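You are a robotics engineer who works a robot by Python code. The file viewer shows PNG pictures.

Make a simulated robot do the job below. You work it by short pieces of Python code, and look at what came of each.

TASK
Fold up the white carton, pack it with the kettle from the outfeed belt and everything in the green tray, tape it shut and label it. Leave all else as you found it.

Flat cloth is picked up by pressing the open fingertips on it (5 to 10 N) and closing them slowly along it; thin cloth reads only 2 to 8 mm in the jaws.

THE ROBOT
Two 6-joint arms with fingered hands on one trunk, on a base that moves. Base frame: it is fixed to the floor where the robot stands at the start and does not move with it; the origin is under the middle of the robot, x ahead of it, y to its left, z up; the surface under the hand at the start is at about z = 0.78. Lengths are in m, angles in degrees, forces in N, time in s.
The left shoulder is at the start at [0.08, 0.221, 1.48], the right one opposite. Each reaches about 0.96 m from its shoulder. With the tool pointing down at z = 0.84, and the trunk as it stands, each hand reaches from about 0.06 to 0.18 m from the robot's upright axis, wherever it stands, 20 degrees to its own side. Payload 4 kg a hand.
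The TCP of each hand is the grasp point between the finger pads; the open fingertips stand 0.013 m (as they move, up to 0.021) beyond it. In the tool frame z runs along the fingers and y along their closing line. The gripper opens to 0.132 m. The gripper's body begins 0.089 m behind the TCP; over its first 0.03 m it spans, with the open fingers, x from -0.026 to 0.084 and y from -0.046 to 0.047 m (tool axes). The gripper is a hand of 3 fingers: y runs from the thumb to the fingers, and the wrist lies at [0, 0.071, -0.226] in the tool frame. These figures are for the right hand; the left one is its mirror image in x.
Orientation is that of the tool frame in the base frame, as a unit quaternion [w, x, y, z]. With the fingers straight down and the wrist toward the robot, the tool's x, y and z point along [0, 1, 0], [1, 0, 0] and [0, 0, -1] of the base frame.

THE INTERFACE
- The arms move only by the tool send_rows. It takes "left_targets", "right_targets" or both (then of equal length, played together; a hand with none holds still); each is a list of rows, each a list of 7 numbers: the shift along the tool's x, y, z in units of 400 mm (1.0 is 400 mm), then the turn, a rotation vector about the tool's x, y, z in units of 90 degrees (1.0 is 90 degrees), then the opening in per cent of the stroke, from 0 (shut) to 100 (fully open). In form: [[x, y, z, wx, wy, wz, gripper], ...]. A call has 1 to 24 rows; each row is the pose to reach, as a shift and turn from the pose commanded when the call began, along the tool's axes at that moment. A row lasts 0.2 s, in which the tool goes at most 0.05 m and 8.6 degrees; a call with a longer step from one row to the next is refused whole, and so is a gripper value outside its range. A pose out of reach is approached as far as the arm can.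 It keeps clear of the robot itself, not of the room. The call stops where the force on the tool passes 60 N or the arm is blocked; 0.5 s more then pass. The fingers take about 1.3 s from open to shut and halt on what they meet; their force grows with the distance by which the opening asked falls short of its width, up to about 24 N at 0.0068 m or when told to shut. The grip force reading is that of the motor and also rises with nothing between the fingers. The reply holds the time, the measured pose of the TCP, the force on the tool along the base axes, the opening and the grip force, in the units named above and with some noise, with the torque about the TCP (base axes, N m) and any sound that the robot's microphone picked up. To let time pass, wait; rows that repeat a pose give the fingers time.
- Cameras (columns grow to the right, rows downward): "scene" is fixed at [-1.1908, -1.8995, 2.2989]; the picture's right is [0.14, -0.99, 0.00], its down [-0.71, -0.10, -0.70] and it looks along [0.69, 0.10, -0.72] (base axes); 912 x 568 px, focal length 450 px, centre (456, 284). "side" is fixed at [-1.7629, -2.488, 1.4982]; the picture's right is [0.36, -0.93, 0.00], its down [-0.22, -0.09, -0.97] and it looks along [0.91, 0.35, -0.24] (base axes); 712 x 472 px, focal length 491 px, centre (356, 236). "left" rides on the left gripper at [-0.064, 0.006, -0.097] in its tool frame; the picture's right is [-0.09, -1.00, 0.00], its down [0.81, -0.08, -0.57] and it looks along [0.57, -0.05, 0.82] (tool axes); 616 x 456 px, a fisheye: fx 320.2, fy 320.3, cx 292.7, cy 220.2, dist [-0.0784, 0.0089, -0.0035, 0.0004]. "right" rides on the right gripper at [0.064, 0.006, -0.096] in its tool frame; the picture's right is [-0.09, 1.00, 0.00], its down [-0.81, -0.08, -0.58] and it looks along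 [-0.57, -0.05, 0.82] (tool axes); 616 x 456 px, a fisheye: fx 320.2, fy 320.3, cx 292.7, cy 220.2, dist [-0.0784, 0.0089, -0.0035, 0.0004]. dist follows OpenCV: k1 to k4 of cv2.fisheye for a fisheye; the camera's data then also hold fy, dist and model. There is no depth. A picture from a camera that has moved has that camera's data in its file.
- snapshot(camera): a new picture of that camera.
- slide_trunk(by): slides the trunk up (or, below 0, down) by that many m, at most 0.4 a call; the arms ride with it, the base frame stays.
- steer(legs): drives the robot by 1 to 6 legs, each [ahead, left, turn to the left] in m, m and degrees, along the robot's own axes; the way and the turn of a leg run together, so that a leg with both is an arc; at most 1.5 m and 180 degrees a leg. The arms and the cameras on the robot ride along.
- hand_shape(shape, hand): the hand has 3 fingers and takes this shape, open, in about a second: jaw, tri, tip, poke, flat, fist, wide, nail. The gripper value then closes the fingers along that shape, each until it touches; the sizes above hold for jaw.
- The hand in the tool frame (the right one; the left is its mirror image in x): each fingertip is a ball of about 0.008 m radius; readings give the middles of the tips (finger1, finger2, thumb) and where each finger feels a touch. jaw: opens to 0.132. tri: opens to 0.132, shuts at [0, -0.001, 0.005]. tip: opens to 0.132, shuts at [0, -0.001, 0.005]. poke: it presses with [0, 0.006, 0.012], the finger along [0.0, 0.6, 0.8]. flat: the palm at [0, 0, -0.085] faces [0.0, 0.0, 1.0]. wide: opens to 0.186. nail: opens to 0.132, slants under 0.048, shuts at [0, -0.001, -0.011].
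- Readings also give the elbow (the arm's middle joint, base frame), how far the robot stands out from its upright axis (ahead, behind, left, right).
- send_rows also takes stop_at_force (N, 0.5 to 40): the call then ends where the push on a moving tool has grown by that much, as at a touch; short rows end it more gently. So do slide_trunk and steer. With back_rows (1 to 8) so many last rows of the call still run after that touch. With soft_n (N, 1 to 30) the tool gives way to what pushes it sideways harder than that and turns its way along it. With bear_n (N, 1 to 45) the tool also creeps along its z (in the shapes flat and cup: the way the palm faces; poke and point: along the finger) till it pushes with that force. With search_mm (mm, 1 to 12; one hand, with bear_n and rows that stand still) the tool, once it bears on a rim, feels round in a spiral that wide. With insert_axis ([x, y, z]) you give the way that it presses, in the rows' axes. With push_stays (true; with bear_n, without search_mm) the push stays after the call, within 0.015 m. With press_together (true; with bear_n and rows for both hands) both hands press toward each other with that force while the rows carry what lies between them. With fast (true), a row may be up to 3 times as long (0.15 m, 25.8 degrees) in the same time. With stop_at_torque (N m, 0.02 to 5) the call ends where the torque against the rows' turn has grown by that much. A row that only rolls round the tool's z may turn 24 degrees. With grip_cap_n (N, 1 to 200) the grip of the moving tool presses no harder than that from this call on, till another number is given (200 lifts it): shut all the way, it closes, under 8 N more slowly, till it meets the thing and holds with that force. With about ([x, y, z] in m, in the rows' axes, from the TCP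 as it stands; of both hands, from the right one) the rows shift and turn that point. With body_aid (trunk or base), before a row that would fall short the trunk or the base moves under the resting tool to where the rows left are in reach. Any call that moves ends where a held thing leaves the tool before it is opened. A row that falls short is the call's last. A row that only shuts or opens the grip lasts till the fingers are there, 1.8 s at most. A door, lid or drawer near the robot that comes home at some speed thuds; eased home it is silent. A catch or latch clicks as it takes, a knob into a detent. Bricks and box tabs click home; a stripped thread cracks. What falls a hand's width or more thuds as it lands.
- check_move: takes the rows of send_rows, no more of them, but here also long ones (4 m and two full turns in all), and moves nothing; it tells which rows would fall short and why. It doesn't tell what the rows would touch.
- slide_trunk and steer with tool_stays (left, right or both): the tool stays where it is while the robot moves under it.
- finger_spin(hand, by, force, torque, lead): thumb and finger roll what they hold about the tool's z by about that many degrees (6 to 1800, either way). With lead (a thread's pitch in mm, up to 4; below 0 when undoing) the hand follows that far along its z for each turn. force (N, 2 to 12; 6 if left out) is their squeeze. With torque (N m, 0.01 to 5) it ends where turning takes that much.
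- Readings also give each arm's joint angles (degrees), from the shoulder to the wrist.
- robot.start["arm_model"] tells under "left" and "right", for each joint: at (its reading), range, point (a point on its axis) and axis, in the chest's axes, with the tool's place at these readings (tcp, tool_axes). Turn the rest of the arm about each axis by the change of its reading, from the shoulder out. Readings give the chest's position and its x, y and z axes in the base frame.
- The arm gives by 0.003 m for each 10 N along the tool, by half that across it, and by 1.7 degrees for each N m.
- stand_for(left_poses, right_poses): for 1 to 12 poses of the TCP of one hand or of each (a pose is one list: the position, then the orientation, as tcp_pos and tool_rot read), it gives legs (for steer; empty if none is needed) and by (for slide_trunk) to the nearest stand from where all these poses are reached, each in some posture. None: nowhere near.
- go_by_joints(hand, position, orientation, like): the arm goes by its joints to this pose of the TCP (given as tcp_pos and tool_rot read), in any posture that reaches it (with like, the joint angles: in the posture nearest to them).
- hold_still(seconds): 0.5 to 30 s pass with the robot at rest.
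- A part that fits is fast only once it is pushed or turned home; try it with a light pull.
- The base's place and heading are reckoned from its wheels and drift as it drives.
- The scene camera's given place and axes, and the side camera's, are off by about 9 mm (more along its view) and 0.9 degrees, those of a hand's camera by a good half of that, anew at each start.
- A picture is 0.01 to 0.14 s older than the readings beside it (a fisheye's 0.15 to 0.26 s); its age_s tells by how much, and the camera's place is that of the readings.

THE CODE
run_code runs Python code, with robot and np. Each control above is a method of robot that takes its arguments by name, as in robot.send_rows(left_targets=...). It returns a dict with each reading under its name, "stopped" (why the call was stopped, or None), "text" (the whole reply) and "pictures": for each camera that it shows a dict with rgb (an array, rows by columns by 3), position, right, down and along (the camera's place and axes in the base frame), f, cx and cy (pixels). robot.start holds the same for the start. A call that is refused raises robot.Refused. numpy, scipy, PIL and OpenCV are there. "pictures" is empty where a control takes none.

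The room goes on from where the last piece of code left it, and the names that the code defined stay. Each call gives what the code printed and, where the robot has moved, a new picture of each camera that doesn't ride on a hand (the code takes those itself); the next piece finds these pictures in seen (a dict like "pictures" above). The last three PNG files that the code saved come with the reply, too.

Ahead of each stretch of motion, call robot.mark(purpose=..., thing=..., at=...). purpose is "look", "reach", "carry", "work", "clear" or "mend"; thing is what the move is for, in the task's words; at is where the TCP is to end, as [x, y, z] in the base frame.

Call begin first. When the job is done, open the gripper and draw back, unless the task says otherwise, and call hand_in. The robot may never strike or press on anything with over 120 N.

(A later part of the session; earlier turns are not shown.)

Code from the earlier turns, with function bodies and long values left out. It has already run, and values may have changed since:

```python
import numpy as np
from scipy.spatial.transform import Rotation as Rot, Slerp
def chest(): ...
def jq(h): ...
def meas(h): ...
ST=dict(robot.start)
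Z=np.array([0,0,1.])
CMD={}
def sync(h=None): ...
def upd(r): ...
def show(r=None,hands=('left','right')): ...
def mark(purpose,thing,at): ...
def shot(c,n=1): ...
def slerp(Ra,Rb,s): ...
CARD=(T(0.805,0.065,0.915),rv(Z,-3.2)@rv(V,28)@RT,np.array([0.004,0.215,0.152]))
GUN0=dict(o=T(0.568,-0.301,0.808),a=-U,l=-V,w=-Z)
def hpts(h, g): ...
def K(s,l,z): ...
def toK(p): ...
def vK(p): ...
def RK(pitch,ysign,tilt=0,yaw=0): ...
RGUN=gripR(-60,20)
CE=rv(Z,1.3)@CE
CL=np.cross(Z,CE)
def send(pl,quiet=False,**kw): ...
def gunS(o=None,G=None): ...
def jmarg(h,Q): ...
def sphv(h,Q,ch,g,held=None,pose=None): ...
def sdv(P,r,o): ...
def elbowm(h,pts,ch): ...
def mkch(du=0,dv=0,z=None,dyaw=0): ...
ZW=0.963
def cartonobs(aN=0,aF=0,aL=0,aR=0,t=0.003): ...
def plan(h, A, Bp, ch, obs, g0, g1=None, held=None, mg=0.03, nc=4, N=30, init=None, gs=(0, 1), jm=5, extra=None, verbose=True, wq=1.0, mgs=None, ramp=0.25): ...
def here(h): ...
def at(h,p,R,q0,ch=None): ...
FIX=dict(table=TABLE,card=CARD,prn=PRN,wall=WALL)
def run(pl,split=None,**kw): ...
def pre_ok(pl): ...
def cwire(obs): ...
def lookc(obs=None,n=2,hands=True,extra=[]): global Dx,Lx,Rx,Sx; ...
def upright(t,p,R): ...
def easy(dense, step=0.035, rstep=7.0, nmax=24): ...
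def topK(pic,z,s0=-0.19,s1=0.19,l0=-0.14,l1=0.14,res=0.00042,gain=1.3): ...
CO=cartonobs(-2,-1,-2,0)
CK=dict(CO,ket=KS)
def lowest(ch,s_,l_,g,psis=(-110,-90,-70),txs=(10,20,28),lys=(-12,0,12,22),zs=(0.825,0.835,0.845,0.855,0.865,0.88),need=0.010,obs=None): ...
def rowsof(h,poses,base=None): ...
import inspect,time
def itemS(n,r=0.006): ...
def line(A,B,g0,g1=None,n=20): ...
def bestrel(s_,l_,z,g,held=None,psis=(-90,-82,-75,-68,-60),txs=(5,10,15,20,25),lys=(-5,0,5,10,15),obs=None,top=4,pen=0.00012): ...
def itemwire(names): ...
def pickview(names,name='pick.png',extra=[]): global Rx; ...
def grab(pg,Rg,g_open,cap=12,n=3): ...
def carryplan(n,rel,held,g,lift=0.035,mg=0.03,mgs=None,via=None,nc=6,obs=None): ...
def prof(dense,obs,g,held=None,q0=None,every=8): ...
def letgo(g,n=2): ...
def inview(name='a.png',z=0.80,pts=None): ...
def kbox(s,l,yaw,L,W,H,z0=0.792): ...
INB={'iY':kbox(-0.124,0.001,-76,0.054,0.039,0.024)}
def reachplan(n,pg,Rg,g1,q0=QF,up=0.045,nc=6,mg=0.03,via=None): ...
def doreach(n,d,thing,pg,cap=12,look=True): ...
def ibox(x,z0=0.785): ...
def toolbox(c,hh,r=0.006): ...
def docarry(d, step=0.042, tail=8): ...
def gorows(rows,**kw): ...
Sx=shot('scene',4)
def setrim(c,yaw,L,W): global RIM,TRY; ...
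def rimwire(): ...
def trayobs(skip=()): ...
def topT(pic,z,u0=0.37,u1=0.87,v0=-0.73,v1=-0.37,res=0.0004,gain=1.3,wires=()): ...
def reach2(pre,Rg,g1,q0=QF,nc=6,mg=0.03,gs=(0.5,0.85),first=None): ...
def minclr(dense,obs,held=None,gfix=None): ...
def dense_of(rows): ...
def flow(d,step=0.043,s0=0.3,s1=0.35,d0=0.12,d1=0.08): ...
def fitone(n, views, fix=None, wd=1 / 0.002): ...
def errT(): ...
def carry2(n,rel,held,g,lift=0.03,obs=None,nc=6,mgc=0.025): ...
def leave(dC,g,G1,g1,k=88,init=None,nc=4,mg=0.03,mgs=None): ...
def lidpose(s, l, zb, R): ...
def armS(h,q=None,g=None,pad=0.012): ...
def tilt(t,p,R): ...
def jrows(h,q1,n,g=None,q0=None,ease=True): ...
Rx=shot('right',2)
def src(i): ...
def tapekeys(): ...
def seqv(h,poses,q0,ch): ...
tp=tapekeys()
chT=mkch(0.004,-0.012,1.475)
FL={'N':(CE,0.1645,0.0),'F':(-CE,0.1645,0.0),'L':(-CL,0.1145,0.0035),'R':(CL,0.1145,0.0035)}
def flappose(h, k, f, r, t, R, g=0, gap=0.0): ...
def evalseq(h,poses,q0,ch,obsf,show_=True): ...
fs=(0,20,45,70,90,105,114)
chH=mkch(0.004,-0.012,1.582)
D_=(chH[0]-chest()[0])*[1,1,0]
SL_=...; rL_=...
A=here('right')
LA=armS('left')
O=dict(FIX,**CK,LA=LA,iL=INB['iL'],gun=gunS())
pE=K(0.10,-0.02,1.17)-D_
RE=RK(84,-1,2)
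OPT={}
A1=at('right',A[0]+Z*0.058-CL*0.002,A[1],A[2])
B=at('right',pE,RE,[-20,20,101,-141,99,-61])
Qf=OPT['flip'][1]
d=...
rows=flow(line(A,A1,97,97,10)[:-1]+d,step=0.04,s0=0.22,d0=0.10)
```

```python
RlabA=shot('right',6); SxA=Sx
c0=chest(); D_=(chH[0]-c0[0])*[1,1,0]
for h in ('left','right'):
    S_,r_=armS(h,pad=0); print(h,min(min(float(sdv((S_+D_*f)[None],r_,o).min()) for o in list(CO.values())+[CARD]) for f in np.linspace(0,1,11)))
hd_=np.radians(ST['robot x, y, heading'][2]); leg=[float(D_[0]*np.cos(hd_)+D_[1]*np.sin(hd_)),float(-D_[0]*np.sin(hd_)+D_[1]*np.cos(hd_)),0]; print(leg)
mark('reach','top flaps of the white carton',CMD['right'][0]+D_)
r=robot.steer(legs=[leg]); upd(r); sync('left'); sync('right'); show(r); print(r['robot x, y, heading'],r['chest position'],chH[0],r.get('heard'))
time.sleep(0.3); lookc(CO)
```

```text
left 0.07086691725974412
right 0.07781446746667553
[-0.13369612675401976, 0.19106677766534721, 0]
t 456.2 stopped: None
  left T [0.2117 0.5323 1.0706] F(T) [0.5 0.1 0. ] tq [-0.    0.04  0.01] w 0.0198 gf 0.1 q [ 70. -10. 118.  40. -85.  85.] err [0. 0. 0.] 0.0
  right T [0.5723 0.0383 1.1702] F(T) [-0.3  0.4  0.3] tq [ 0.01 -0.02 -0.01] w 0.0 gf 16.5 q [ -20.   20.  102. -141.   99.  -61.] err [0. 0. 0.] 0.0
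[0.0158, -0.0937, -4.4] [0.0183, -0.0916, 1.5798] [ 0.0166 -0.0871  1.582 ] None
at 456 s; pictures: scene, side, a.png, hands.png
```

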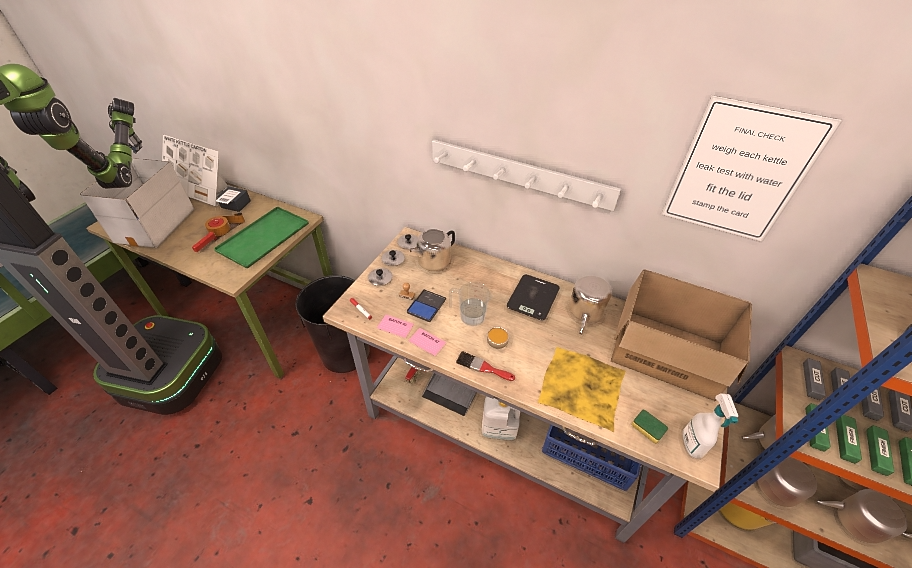

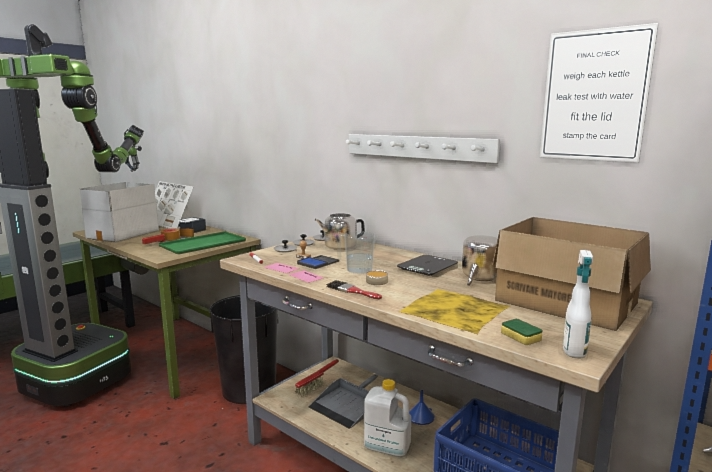

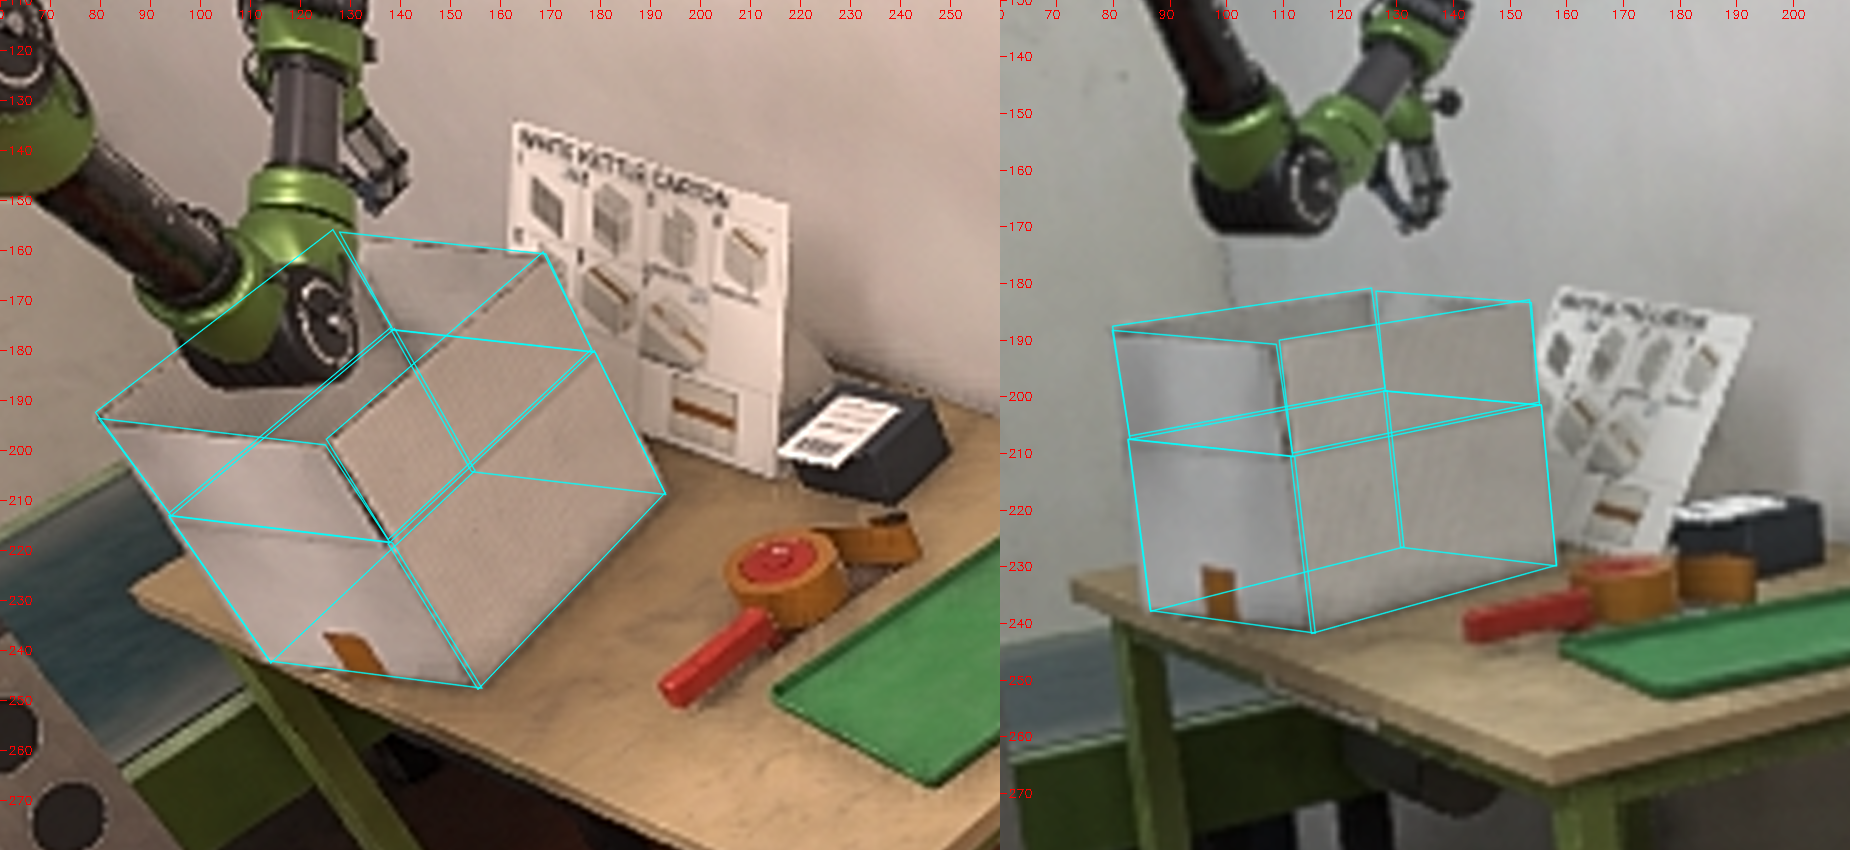

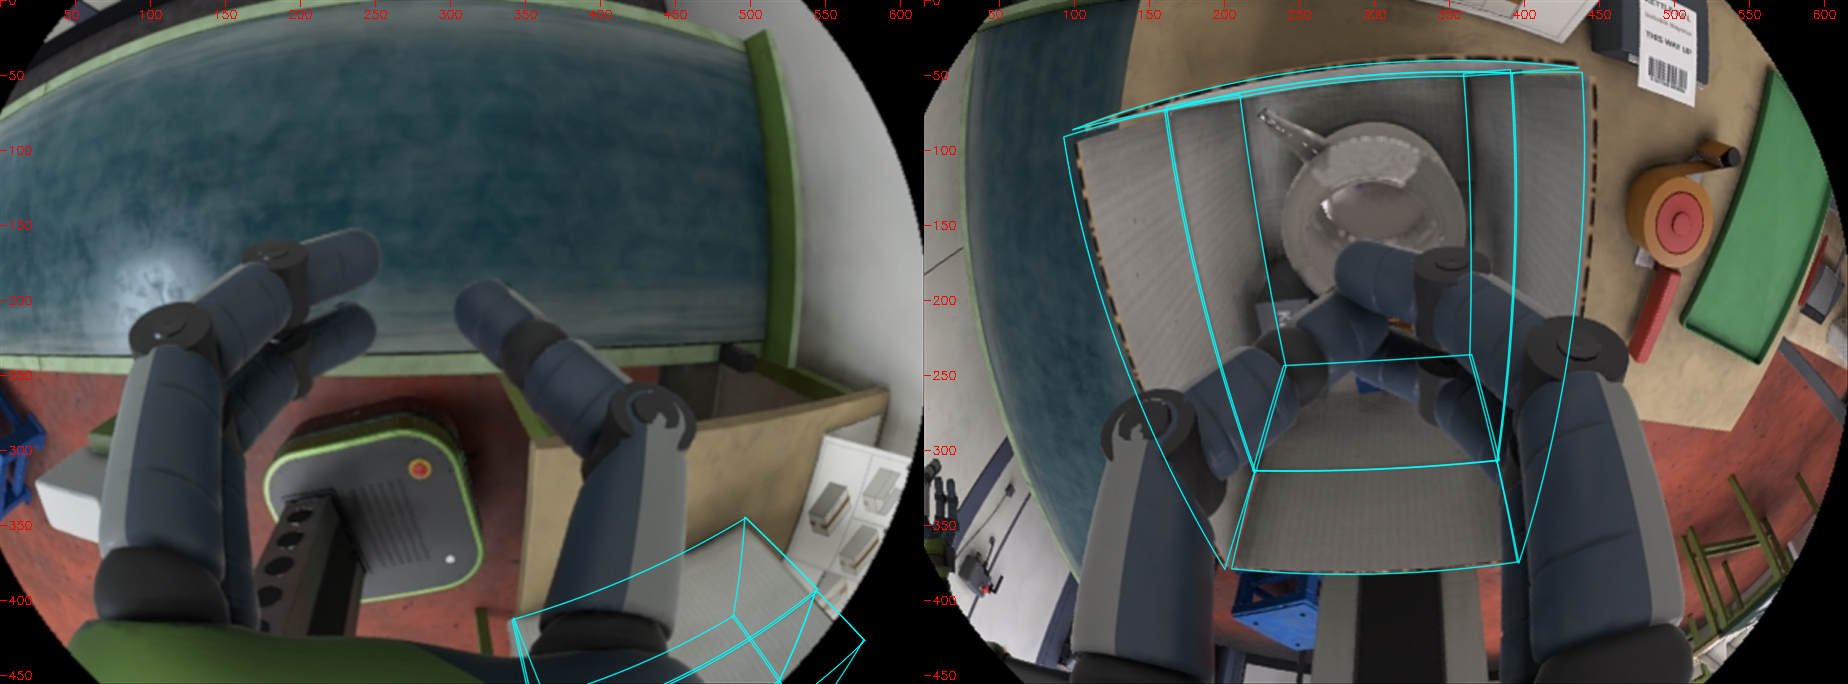

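```python
RtopA=Rx
ks,kr=CK['ket']
for a in (95,100,104,107,110,114,118):
    o=cartonobs(aN=a,aF=a,t=0.0015); print(a,'N',sdv(ks[None],kr,o['fN']).min().round(4),'F',sdv(ks[None],kr,o['fF']).min().round(4),'tipz',round(ZW+0.114*np.cos(np.radians(a)),3))
ch=chest(); CO0=cartonobs(aL=4,aR=-3)
def RL_s(f): return RK(np.interp(f,(0,114),(78,76)),1,6)
def RR_s(f): return RK(np.interp(f,(0,104),(90,82)),-1,2)
preL=flappose('left','N',0,0.074,0.012,RL_s(0),gap=0.016); preR=flappose('right','F',0,0.076,-0.006,RR_s(0),gap=0.018)
AL,AR=here('left'),here('right')
BL=at('left',preL[0],preL[1],[-35,-35,132,32,-61,118]); BR=at('right',preR[0],preR[1],[-18,35,57,-139,81,-78]); print(BL[2].round(),BR[2].round())
dRr=plan('right',AR,BR,ch,dict(FIX,**CO0),0,0,mg=0.022,nc=3,N=30,init=[at('right',preR[0]+Z*0.08+CE*0.005,preR[1],BR[2])[2]],ramp=0.3)
dLl=plan('left',AL,BL,ch,dict(FIX,**CO0,RA=armS('right')),15,0,mg=0.03,nc=5,N=36,init=[[30,-30,125,40,-70,95],[0,-40,130,35,-60,105]],ramp=0.2)
for i in range(0,121,12): print('  ',np.round(toK(dLl[i][0]),3),plan.Q[i].round())
```

```text
95 N 0.0473 F 0.0221 tipz 0.953
100 N 0.0408 F 0.0125 tipz 0.943
104 N 0.037 F 0.0047 tipz 0.935
107 N 0.0325 F -0.0012 tipz 0.93
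110 N 0.0276 F -0.0072 tipz 0.924
114 N 0.0222 F -0.0092 tipz 0.917
118 N 0.0185 F -0.0098 tipz 0.909
[-39. -38. 133.  31. -58. 120.] [ -18.   38.   51. -139.   80.  -79.]
 plan right rows 5 len 0.2 jm [87. 85. 18. 23. 16. 93.] elb 0.205 {'fF': 0.027} cost 0.01
 plan left rows 15 len 0.63 jm [ 37.  10.   6. 125.  29.  52.] elb 0.004 {'fN': 0.03, 'fL': 0.034} cost 0.1
   [-0.132  0.542  1.071] [ 70. -10. 118.  39. -85.  86.]
   [-0.096  0.474  1.056] [ 58. -13. 120.  36. -86.  89.]
   [-0.066  0.407  1.042] [ 43. -14. 120.  30. -86.  94.]
   [-0.057  0.342  1.036] [ 30. -18. 122.  25. -85.  98.]
   [-0.072  0.286  1.035] [ 20. -25. 127.  22. -79.  99.]
   [-0.108  0.245  1.034] [ 13. -34. 131.  22. -71.  98.]
   [-0.158  0.219  1.031] [  9. -45. 135.  25. -61.  95.]
   [-0.201  0.195  1.031] [  5. -53. 136.  30. -53.  94.]
   [-0.219  0.154  1.034] [ -5. -56. 137.  35. -50.  98.]
   [-0.218  0.09   1.037] [-20. -50. 136.  37. -53. 108.]
   [-0.203  0.012  1.043] [-39. -38. 133.  31. -58. 120.]
at 456 s; pictures: none, as the robot has not moved
```

```python
def flow2(step=0.043,rstep=8.0,s0=0.35,s1=0.3,**d):
    # both hands, same number of rows, gentle start and end
    def cum(x):
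        c=[max(np.linalg.norm(b[0]-a[0])/step,np.degrees(Rot.from_matrix(a[1].T@b[1]).magnitude())/rstep,1e-6) for a,b in zip(x[:-1],x[1:])]; return np.r_[0,np.cumsum(c)]
    C={h:cum(x) for h,x in d.items()}; L=max(c[-1] for c in C.values()); n=int(np.ceil(L+(1-s0)+(1-s1)+0.6))
    w=np.ones(n); w[0]=s0; w[-1]=s1
    if n>=5: w[1]=(1+s0)/2+0.08; w[-2]=(1+s1)/2+0.05
    F=np.cumsum(w)/w.sum(); out={}
    for h,x in d.items():
        c=C[h]; rows=[]
        for v in F*c[-1]:
            i=min(np.searchsorted(c,v,side='right')-1,len(x)-2); f=(v-c[i])/(c[i+1]-c[i]); a,b=x[i],x[i+1]
            rows.append((a[0]+(b[0]-a[0])*f,slerp(a[1],b[1],f),a[2]+(b[2]-a[2])*f))
        out[h]=rows
    return out
pl=flow2(left=dLl,right=dRr); print(len(pl['left']))
if pre_ok(pl):
    mark('reach','short top flaps of the white carton',preL[0])
    r=run(pl); time.sleep(0.3); lookc(CO0)
```

```text
17
t 460.1 stopped: None
  left T [0.2678 0.0013 1.0453] F(T) [-0.7 -0.6 -0.1] tq [-0.01 -0.   -0.04] w 0.0001 gf 23.7 q [-40. -39. 134.  29. -57. 122.] err [-0.1  1.   2.5] 0.2
  right T [0.6671 0.0798 1.0448] F(T) [ 1.  -0.3  0.9] tq [ 0.    0.   -0.02] w 0.0 gf 15.7 q [ -18.   37.   53. -139.   80.  -79.] err [-0.3  1.7 -0.2] 0.2
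   | left joints allow a turn about the tool's z of: [80.0, -20.0]
   | right joints allow a turn about the tool's z of: [50.0, -40.0]
at 466 s; pictures: scene, side, a.png, hands.png
```

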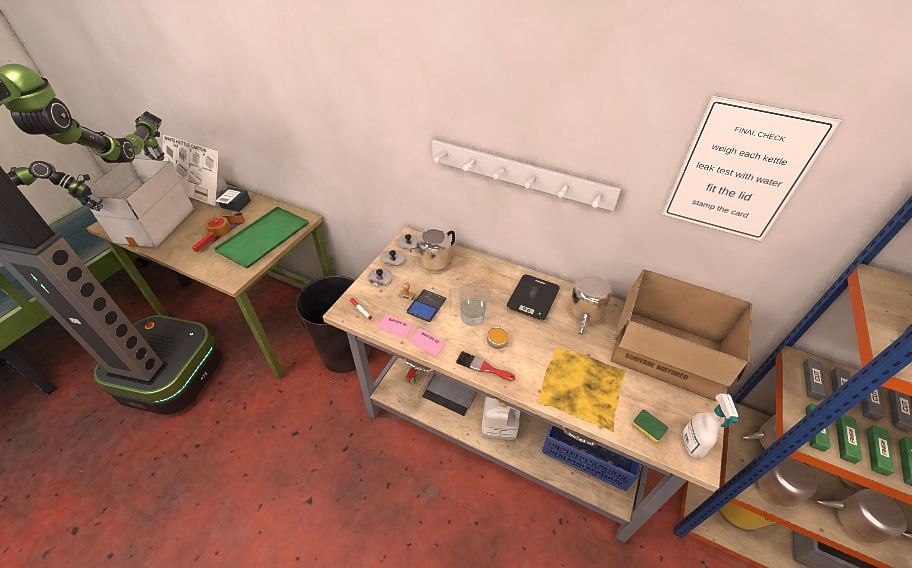

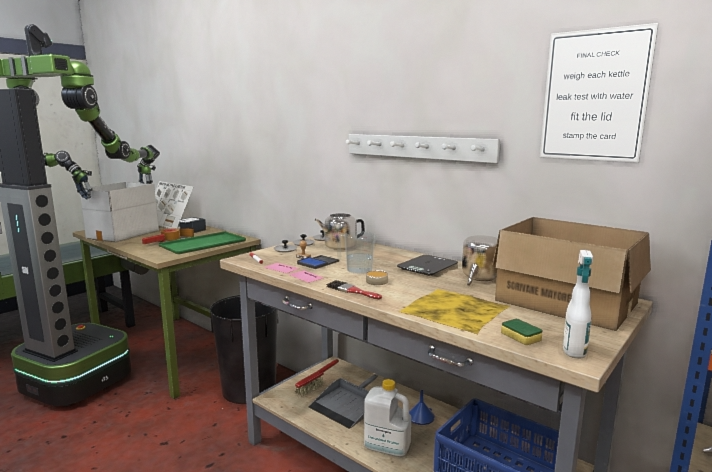

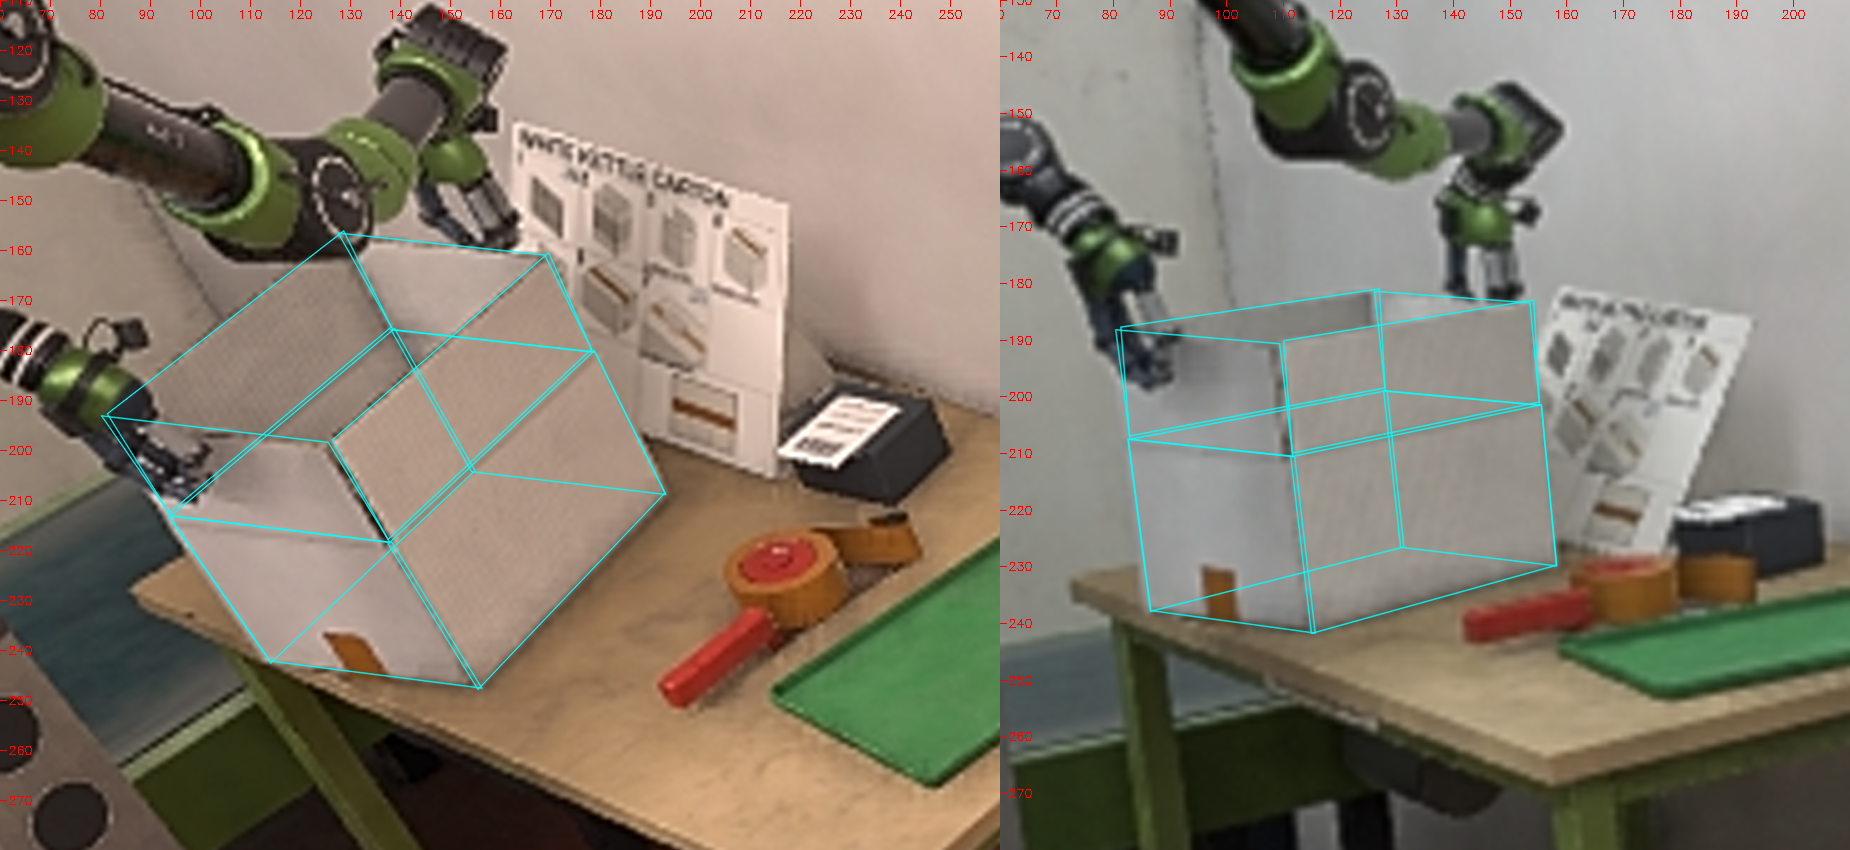

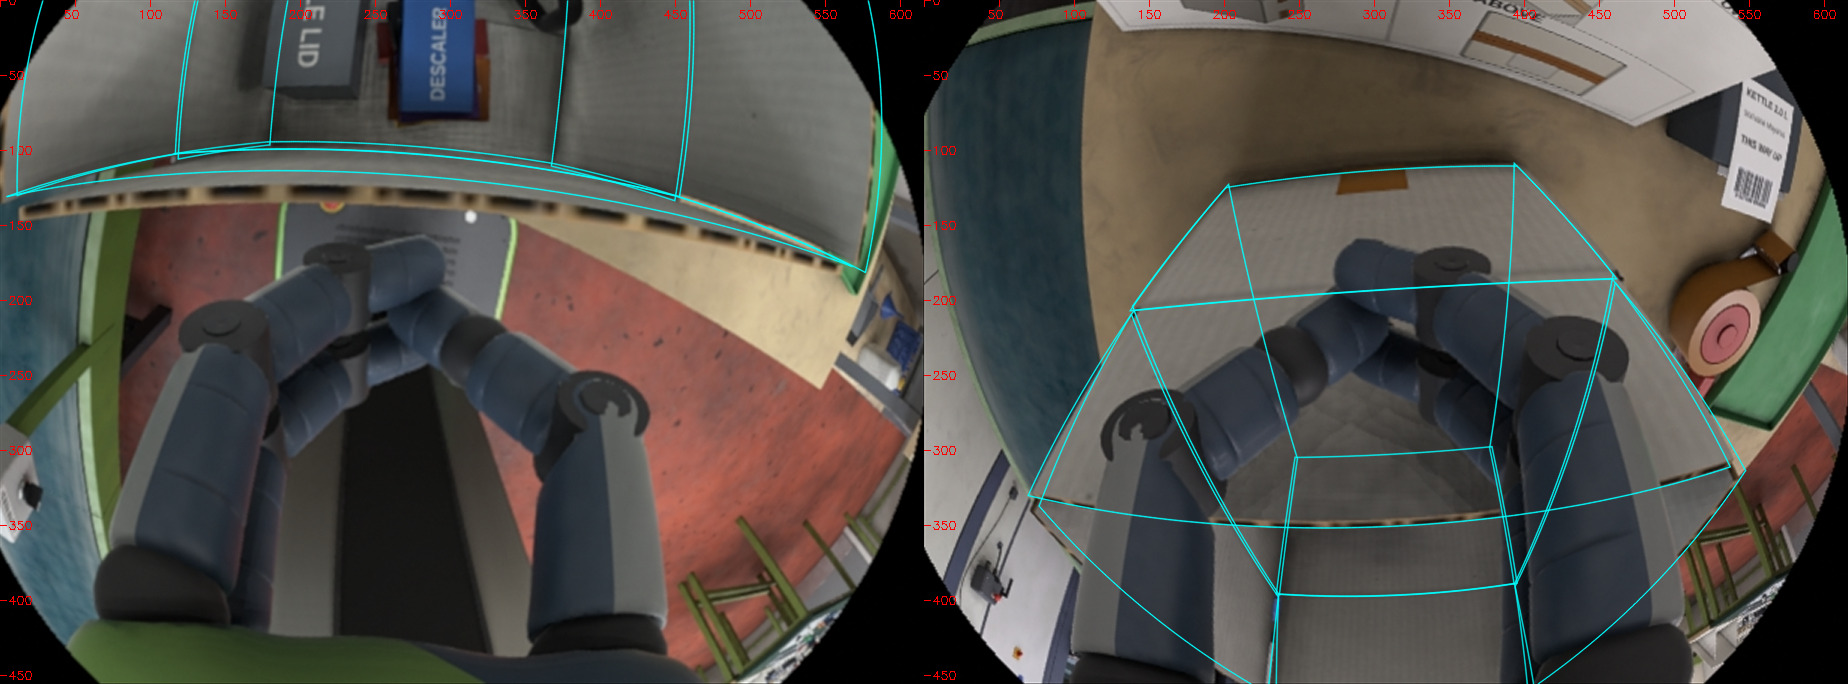

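```python
def sN(f,r=0.074,gap=0): return flappose('left','N',f,r,0.012,RL_s(f),gap=gap)
def sF(f,r=0.076,gap=0): return flappose('right','F',f,r,-0.006,RR_s(f),gap=gap)
def fstat(r):
    for h in ('left','right'): print('   ',h,'K',np.round(toK(meas(h)[0]),4),'F(K)',vK(np.array(r[h+'_force'])).round(1),r.get(h+'_touch') if h+'_touch' in r['text'] else '')
mark('work','short top flaps of the white carton',sN(116)[0])
pl={'left':[sN(0,gap=0.006),sN(3),sN(12)],'right':[sF(0,gap=0.007),sF(3),sF(12)]}
r=send(pl,quiet=True,stop_at_force=9); fstat(r)
if not r['bad'] and max(np.linalg.norm(r[h+'_force']) for h in ('left','right'))<7:
    fN_=[22,36,50,64,78,91,102,110,115,116]; fF_=[22,35,48,61,73,85,94,100,103.5,104.5]
    pl={'left':[sN(f) for f in fN_],'right':[sF(f) for f in fF_]}
    if pre_ok(pl): r=send(pl,quiet=True); fstat(r); print(r.get('heard'))
time.sleep(0.3); lookc(cartonobs(aN=116,aF=104.5,aL=2,aR=-3))
```

```text
left K [-0.1704  0.0127  1.0473] F(K) [-3.8  0.2 -0.8] 
    right K [ 0.168  -0.0055  1.0478] F(K) [ 3.7  0.5 -1.2] [None, [-0.0196, 0.022, -0.008], None]
    left K [-0.0922  0.0132  0.954 ] F(K) [0.5 1.1 4.9] 
    right K [ 0.0867 -0.006   0.9612] F(K) [ 0.4 -0.1  4.1] 
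None
at 471 s; pictures: scene, side, a.png, hands.png
```

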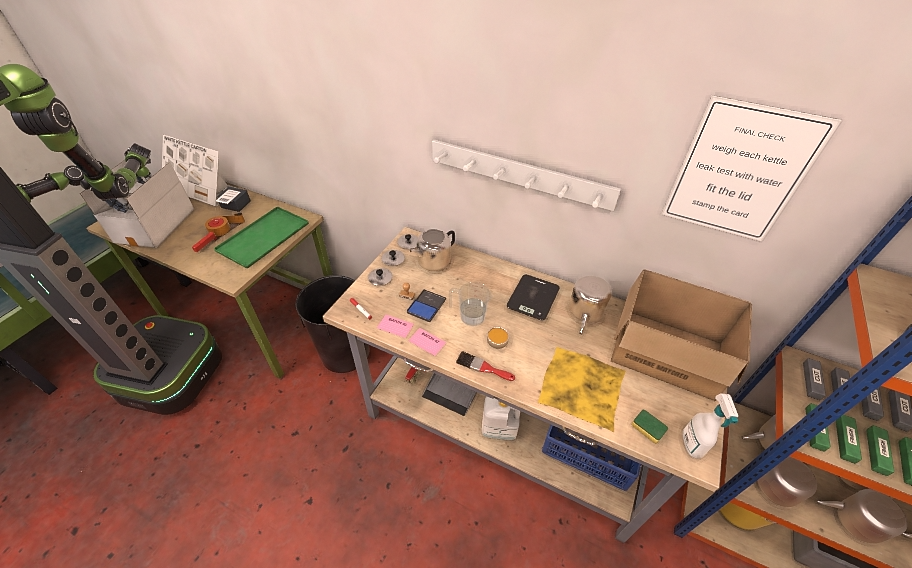

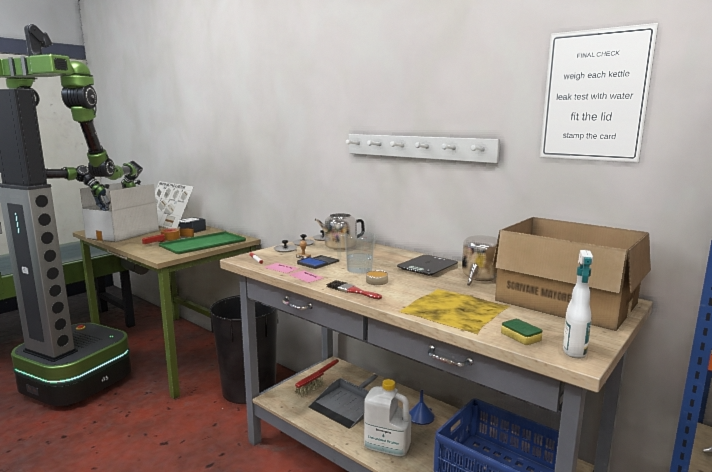

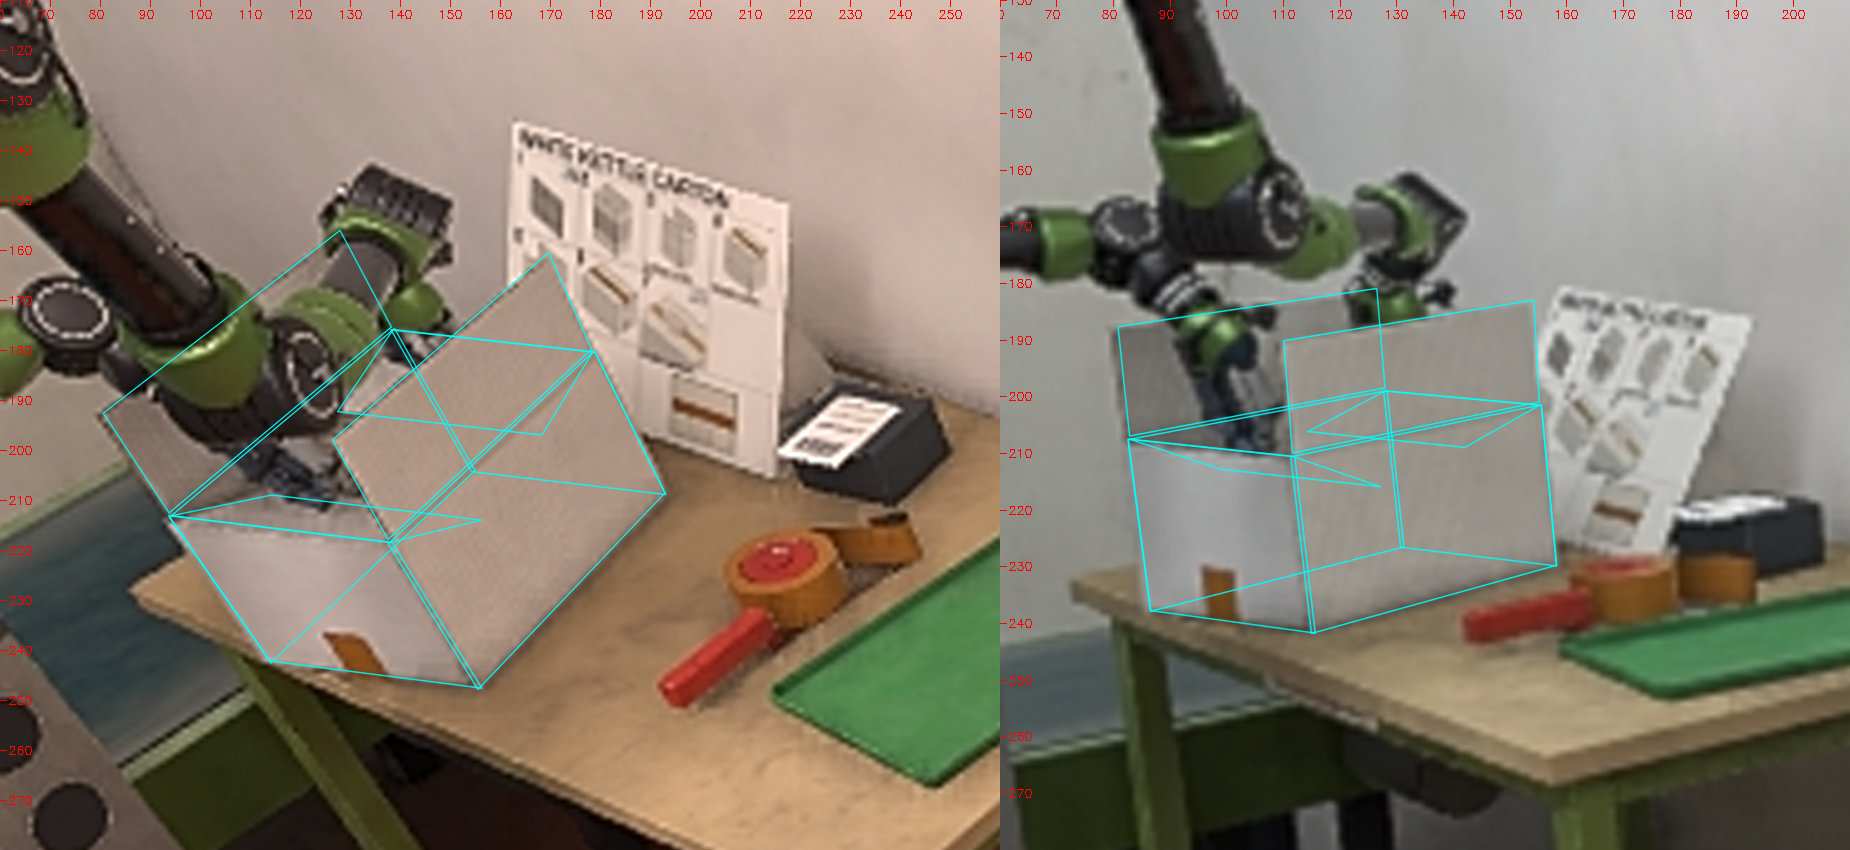

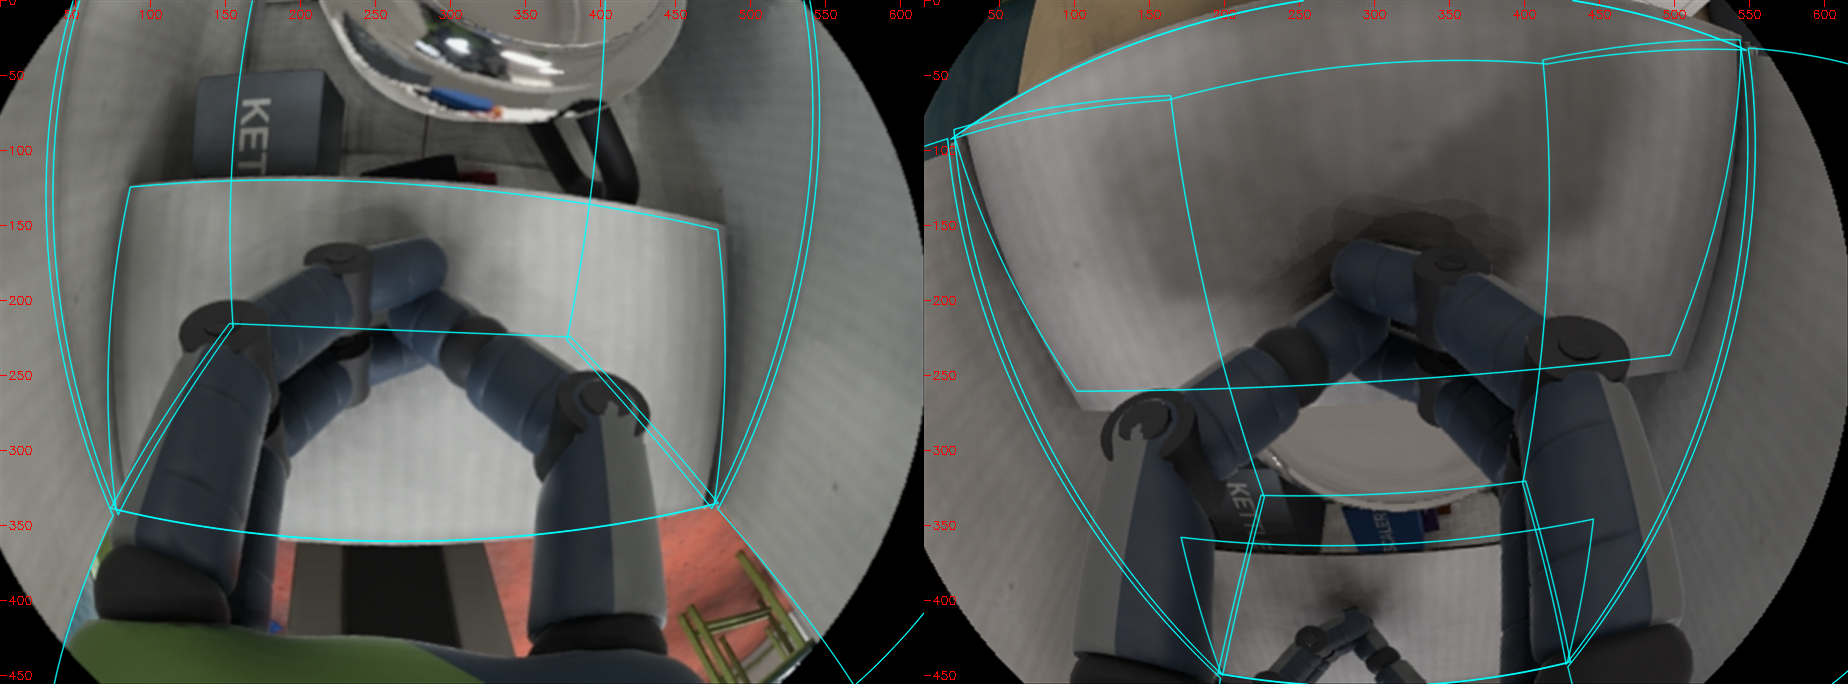

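```python
ch=chest()
def RLl(f): return RK(68,1,np.interp(f,(0,23,45,62,83,90),(38,38,33,28,20,20)))
def RRl(f): return RK(68,-1,np.interp(f,(0,23,45,62,83,90),(38,38,35,31,23,23)))
def lL(f,r=0.078,s=-0.04,gap=0): return flappose('left','L',f,r,s,RLl(f),gap=gap)
def lR(f,r=0.078,s=0.05,gap=0): return flappose('right','R',f,r,s,RRl(f),gap=gap)
fl_=(0,15,30,45,52)
QL_,SLl,rLl=evalseq('left',[lL(0,gap=0.018)]+[lL(f) for f in fl_],jq('left'),ch,lambda i:cartonobs(aN=90,aF=100,aL=([0]+list(fl_))[i],aR=-3))
for l_,tl in ((-0.006,2),(-0.03,0),(-0.04,0),(-0.04,-4),(-0.05,-4)):
    ph=flappose('right','F',100,0.076,l_,RK(82,-1,tl)); print('hold',l_,tl)
    evalseq('right',[ph]*2,jq('right'),ch,lambda i:dict({k:v for k,v in cartonobs(aN=90,aF=100,aL=(45,52)[i],aR=-3).items() if k!='fF'},L=(SLl[4+i],rLl)))
chT=(ch[0]*[1,1,0]+Z*1.475,ch[1])
print('tape, flipped'); Q,E=seqv('right',tp,[-7,28,63,-85,43,-37],chT); print(Q.round(),E.max(),jmarg('right',Q).min(0).round())
Qg,Eg=seqv('right',[(GUN0['o'],RGUN),(GUN0['o']+Z*0.05,RGUN)],[26,4,77,-140,99,-143],chT); print(Qg.round())
```

```text
[-0.04   0.152  1.049] [  33.  -17.  106.   80. -103.   70.] e0.000 jm11 el0.005 {'fL': (0.015, 3)}
   [-0.04   0.134  1.049] [  30.  -18.  107.   80. -100.   70.] e0.000 jm15 el0.005 {'fL': (-0.002, 3)}
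   [-0.04  0.11  1.05] [ 25. -20. 108.  80. -95.  71.] e0.000 jm20 el0.006 {'fL': (-0.003, 0)}
   [-0.04   0.089  1.044] [ 20. -21. 109.  79. -89.  71.] e0.000 jm25 el0.012 {'fL': (-0.002, 0)}
   [-0.04   0.071  1.035] [ 14. -22. 110.  76. -83.  71.] e0.000 jm31 el0.020 {'fL': (-0.001, 7)}
   [-0.04   0.063  1.029] [ 11. -22. 110.  74. -80.  72.] e0.000 jm32 el0.025 {'fL': (-0.001, 7)}
hold -0.006 2
   [ 0.087 -0.006  0.964] [ -23.   13.   76. -141.   71.  -80.] e0.000 jm23 el0.158 {'fL': (0.002, 5)}
   [ 0.087 -0.006  0.964] [ -23.   13.   76. -141.   71.  -80.] e0.000 jm23 el0.158 {'fL': (-0.011, 5)}
hold -0.03 0
   [ 0.087 -0.03   0.964] [ -21.   12.   78. -143.   73.  -81.] e0.000 jm21 el0.155 {}
   [ 0.087 -0.03   0.964] [ -21.   12.   78. -143.   73.  -81.] e0.000 jm21 el0.155 {'fL': (0.007, 5)}
hold -0.04 0
   [ 0.087 -0.04   0.964] [ -20.   12.   79. -142.   74.  -82.] e0.000 jm21 el0.153 {}
   [ 0.087 -0.04   0.964] [ -20.   12.   79. -142.   74.  -82.] e0.000 jm21 el0.153 {'fL': (0.017, 5)}
hold -0.04 -4
   [ 0.087 -0.04   0.964] [ -21.   12.   78. -147.   74.  -79.] e0.000 jm17 el0.155 {}
   [ 0.087 -0.04   0.964] [ -21.   12.   78. -147.   74.  -79.] e0.000 jm17 el0.155 {'fL': (0.013, 5)}
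hold -0.05 -4
   [ 0.087 -0.05   0.964] [ -20.   12.   79. -147.   75.  -80.] e0.000 jm17 el0.153 {'fR': (0.014, 18)}
   [ 0.087 -0.05   0.964] [ -20.   12.   79. -147.   75.  -80.] e0.000 jm17 el0.153 {'fR': (0.014, 18)}
tape, flipped
[[  -6.   28.   64.  -86.   43.  -35.]
 [  -6.   29.   48.  -72.   46.  -55.]
 [  -6.   22.   68.  -82.   43.  -41.]
 [  -6.   19.   74.  -82.   43.  -41.]
 [  -7.    5.   91.  -79.   43.  -46.]
 [  -8.   -7.  103.  -75.   43.  -51.]
 [  -9.  -19.  111.  -63.   47.  -71.]
 [ -13.  -31.  114.  -47.   61. -102.]
 [ -20.  -40.  110.  -39.   77. -130.]
 [ -28.  -42.  107.  -35.   79. -141.]
 [ -28.  -37.   94.  -34.   86. -145.]
 [ -25.  -39.  101.  -33.   74. -131.]
 [ -21.  -39.  107.  -37.   62. -114.]
 [ -26.  -43.  111.  -32.   58. -117.]] 8.3667842401279e-16 [79. 23. 15. 78. 29. 27.]
[[  27.    4.   78. -140.  101. -143.]
 [  27.    3.   88. -139.  107. -137.]]
at 471 s; pictures: none, as the robot has not moved
```

```python
AL=here('left'); A1=at('left',AL[0]+Z*0.035+CE*0.002,AL[1],AL[2]); preL=lL(0,r=0.080,gap=0.016); BL=at('left',preL[0],preL[1],QL_[0])
holdR=flappose('right','F',103,0.076,-0.038,RK(82,-1,0))
COh=cartonobs(aN=88,aF=101,aL=2,aR=-3)
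RA=armS('right',pad=0.0)
dLl=plan('left',A1,BL,ch,dict(FIX,**COh,RA=RA),0,0,mg=0.025,nc=5,N=36,init=[at('left',K(-0.085,0.04,1.11),RK(72,1,15),AL[2])[2],at('left',K(-0.05,0.13,1.125),RK(68,1,32),BL[2])[2]],ramp=0.2)
dLl=line(AL,A1,0,0,8)[:-1]+dLl
for i in range(0,129,12): print('  ',np.round(toK(dLl[i][0]),3))
AR=here('right'); dRr=line(AR,holdR,0,0,20)
pl=flow2(step=0.036,left=dLl,right=dRr); print(len(pl['left']))
if pre_ok(pl):
    mark('reach','left long top flap of the white carton',preL[0])
    r=run(pl); fstat(r); time.sleep(0.3); lookc(COh)
```

```text
plan left rows 7 len 0.3 jm [74. 43. 13. 84. 12. 70.] elb 0.004 {'fN': 0.04, 'fL': 0.025} cost 0.02
   [-0.092  0.012  0.952]
   [-0.087  0.013  1.   ]
   [-0.078  0.018  1.039]
   [-0.07   0.027  1.073]
   [-0.062  0.046  1.098]
   [-0.055  0.071  1.115]
   [-0.048  0.097  1.124]
   [-0.044  0.12   1.124]
   [-0.041  0.14   1.112]
   [-0.039  0.156  1.092]
   [-0.038  0.16   1.068]
12
t 474.4 stopped: None
  left T [0.3945 0.1728 1.0495] F(T) [ 0.5 -0.2 -0.5] tq [-0.02  0.01  0.  ] w 0.0001 gf 24.2 q [  33.  -18.  107.   80. -103.   70.] err [ 0.9  0.4 -1.4] 0.1
  right T [0.561  0.02   0.9616] F(T) [-1.4  0.5  2.3] tq [0.04 0.03 0.02] w 0.0 gf 15.8 q [ -20.   11.   80. -142.   73.  -82.] err [-0.6  0.3  0.7] 0.5
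   | left joints allow a turn about the tool's z of: [20.0, -40.0]
   | right joints allow a turn about the tool's z of: [40.0, -80.0]
    left K [-0.039   0.15    1.0495] F(K) [ 0.4 -0.3 -0.5] 
    right K [ 0.087  -0.0376  0.9616] F(K) [-1.2  0.8  2.3]
at 480 s; pictures: scene, side, a.png, hands.png
```

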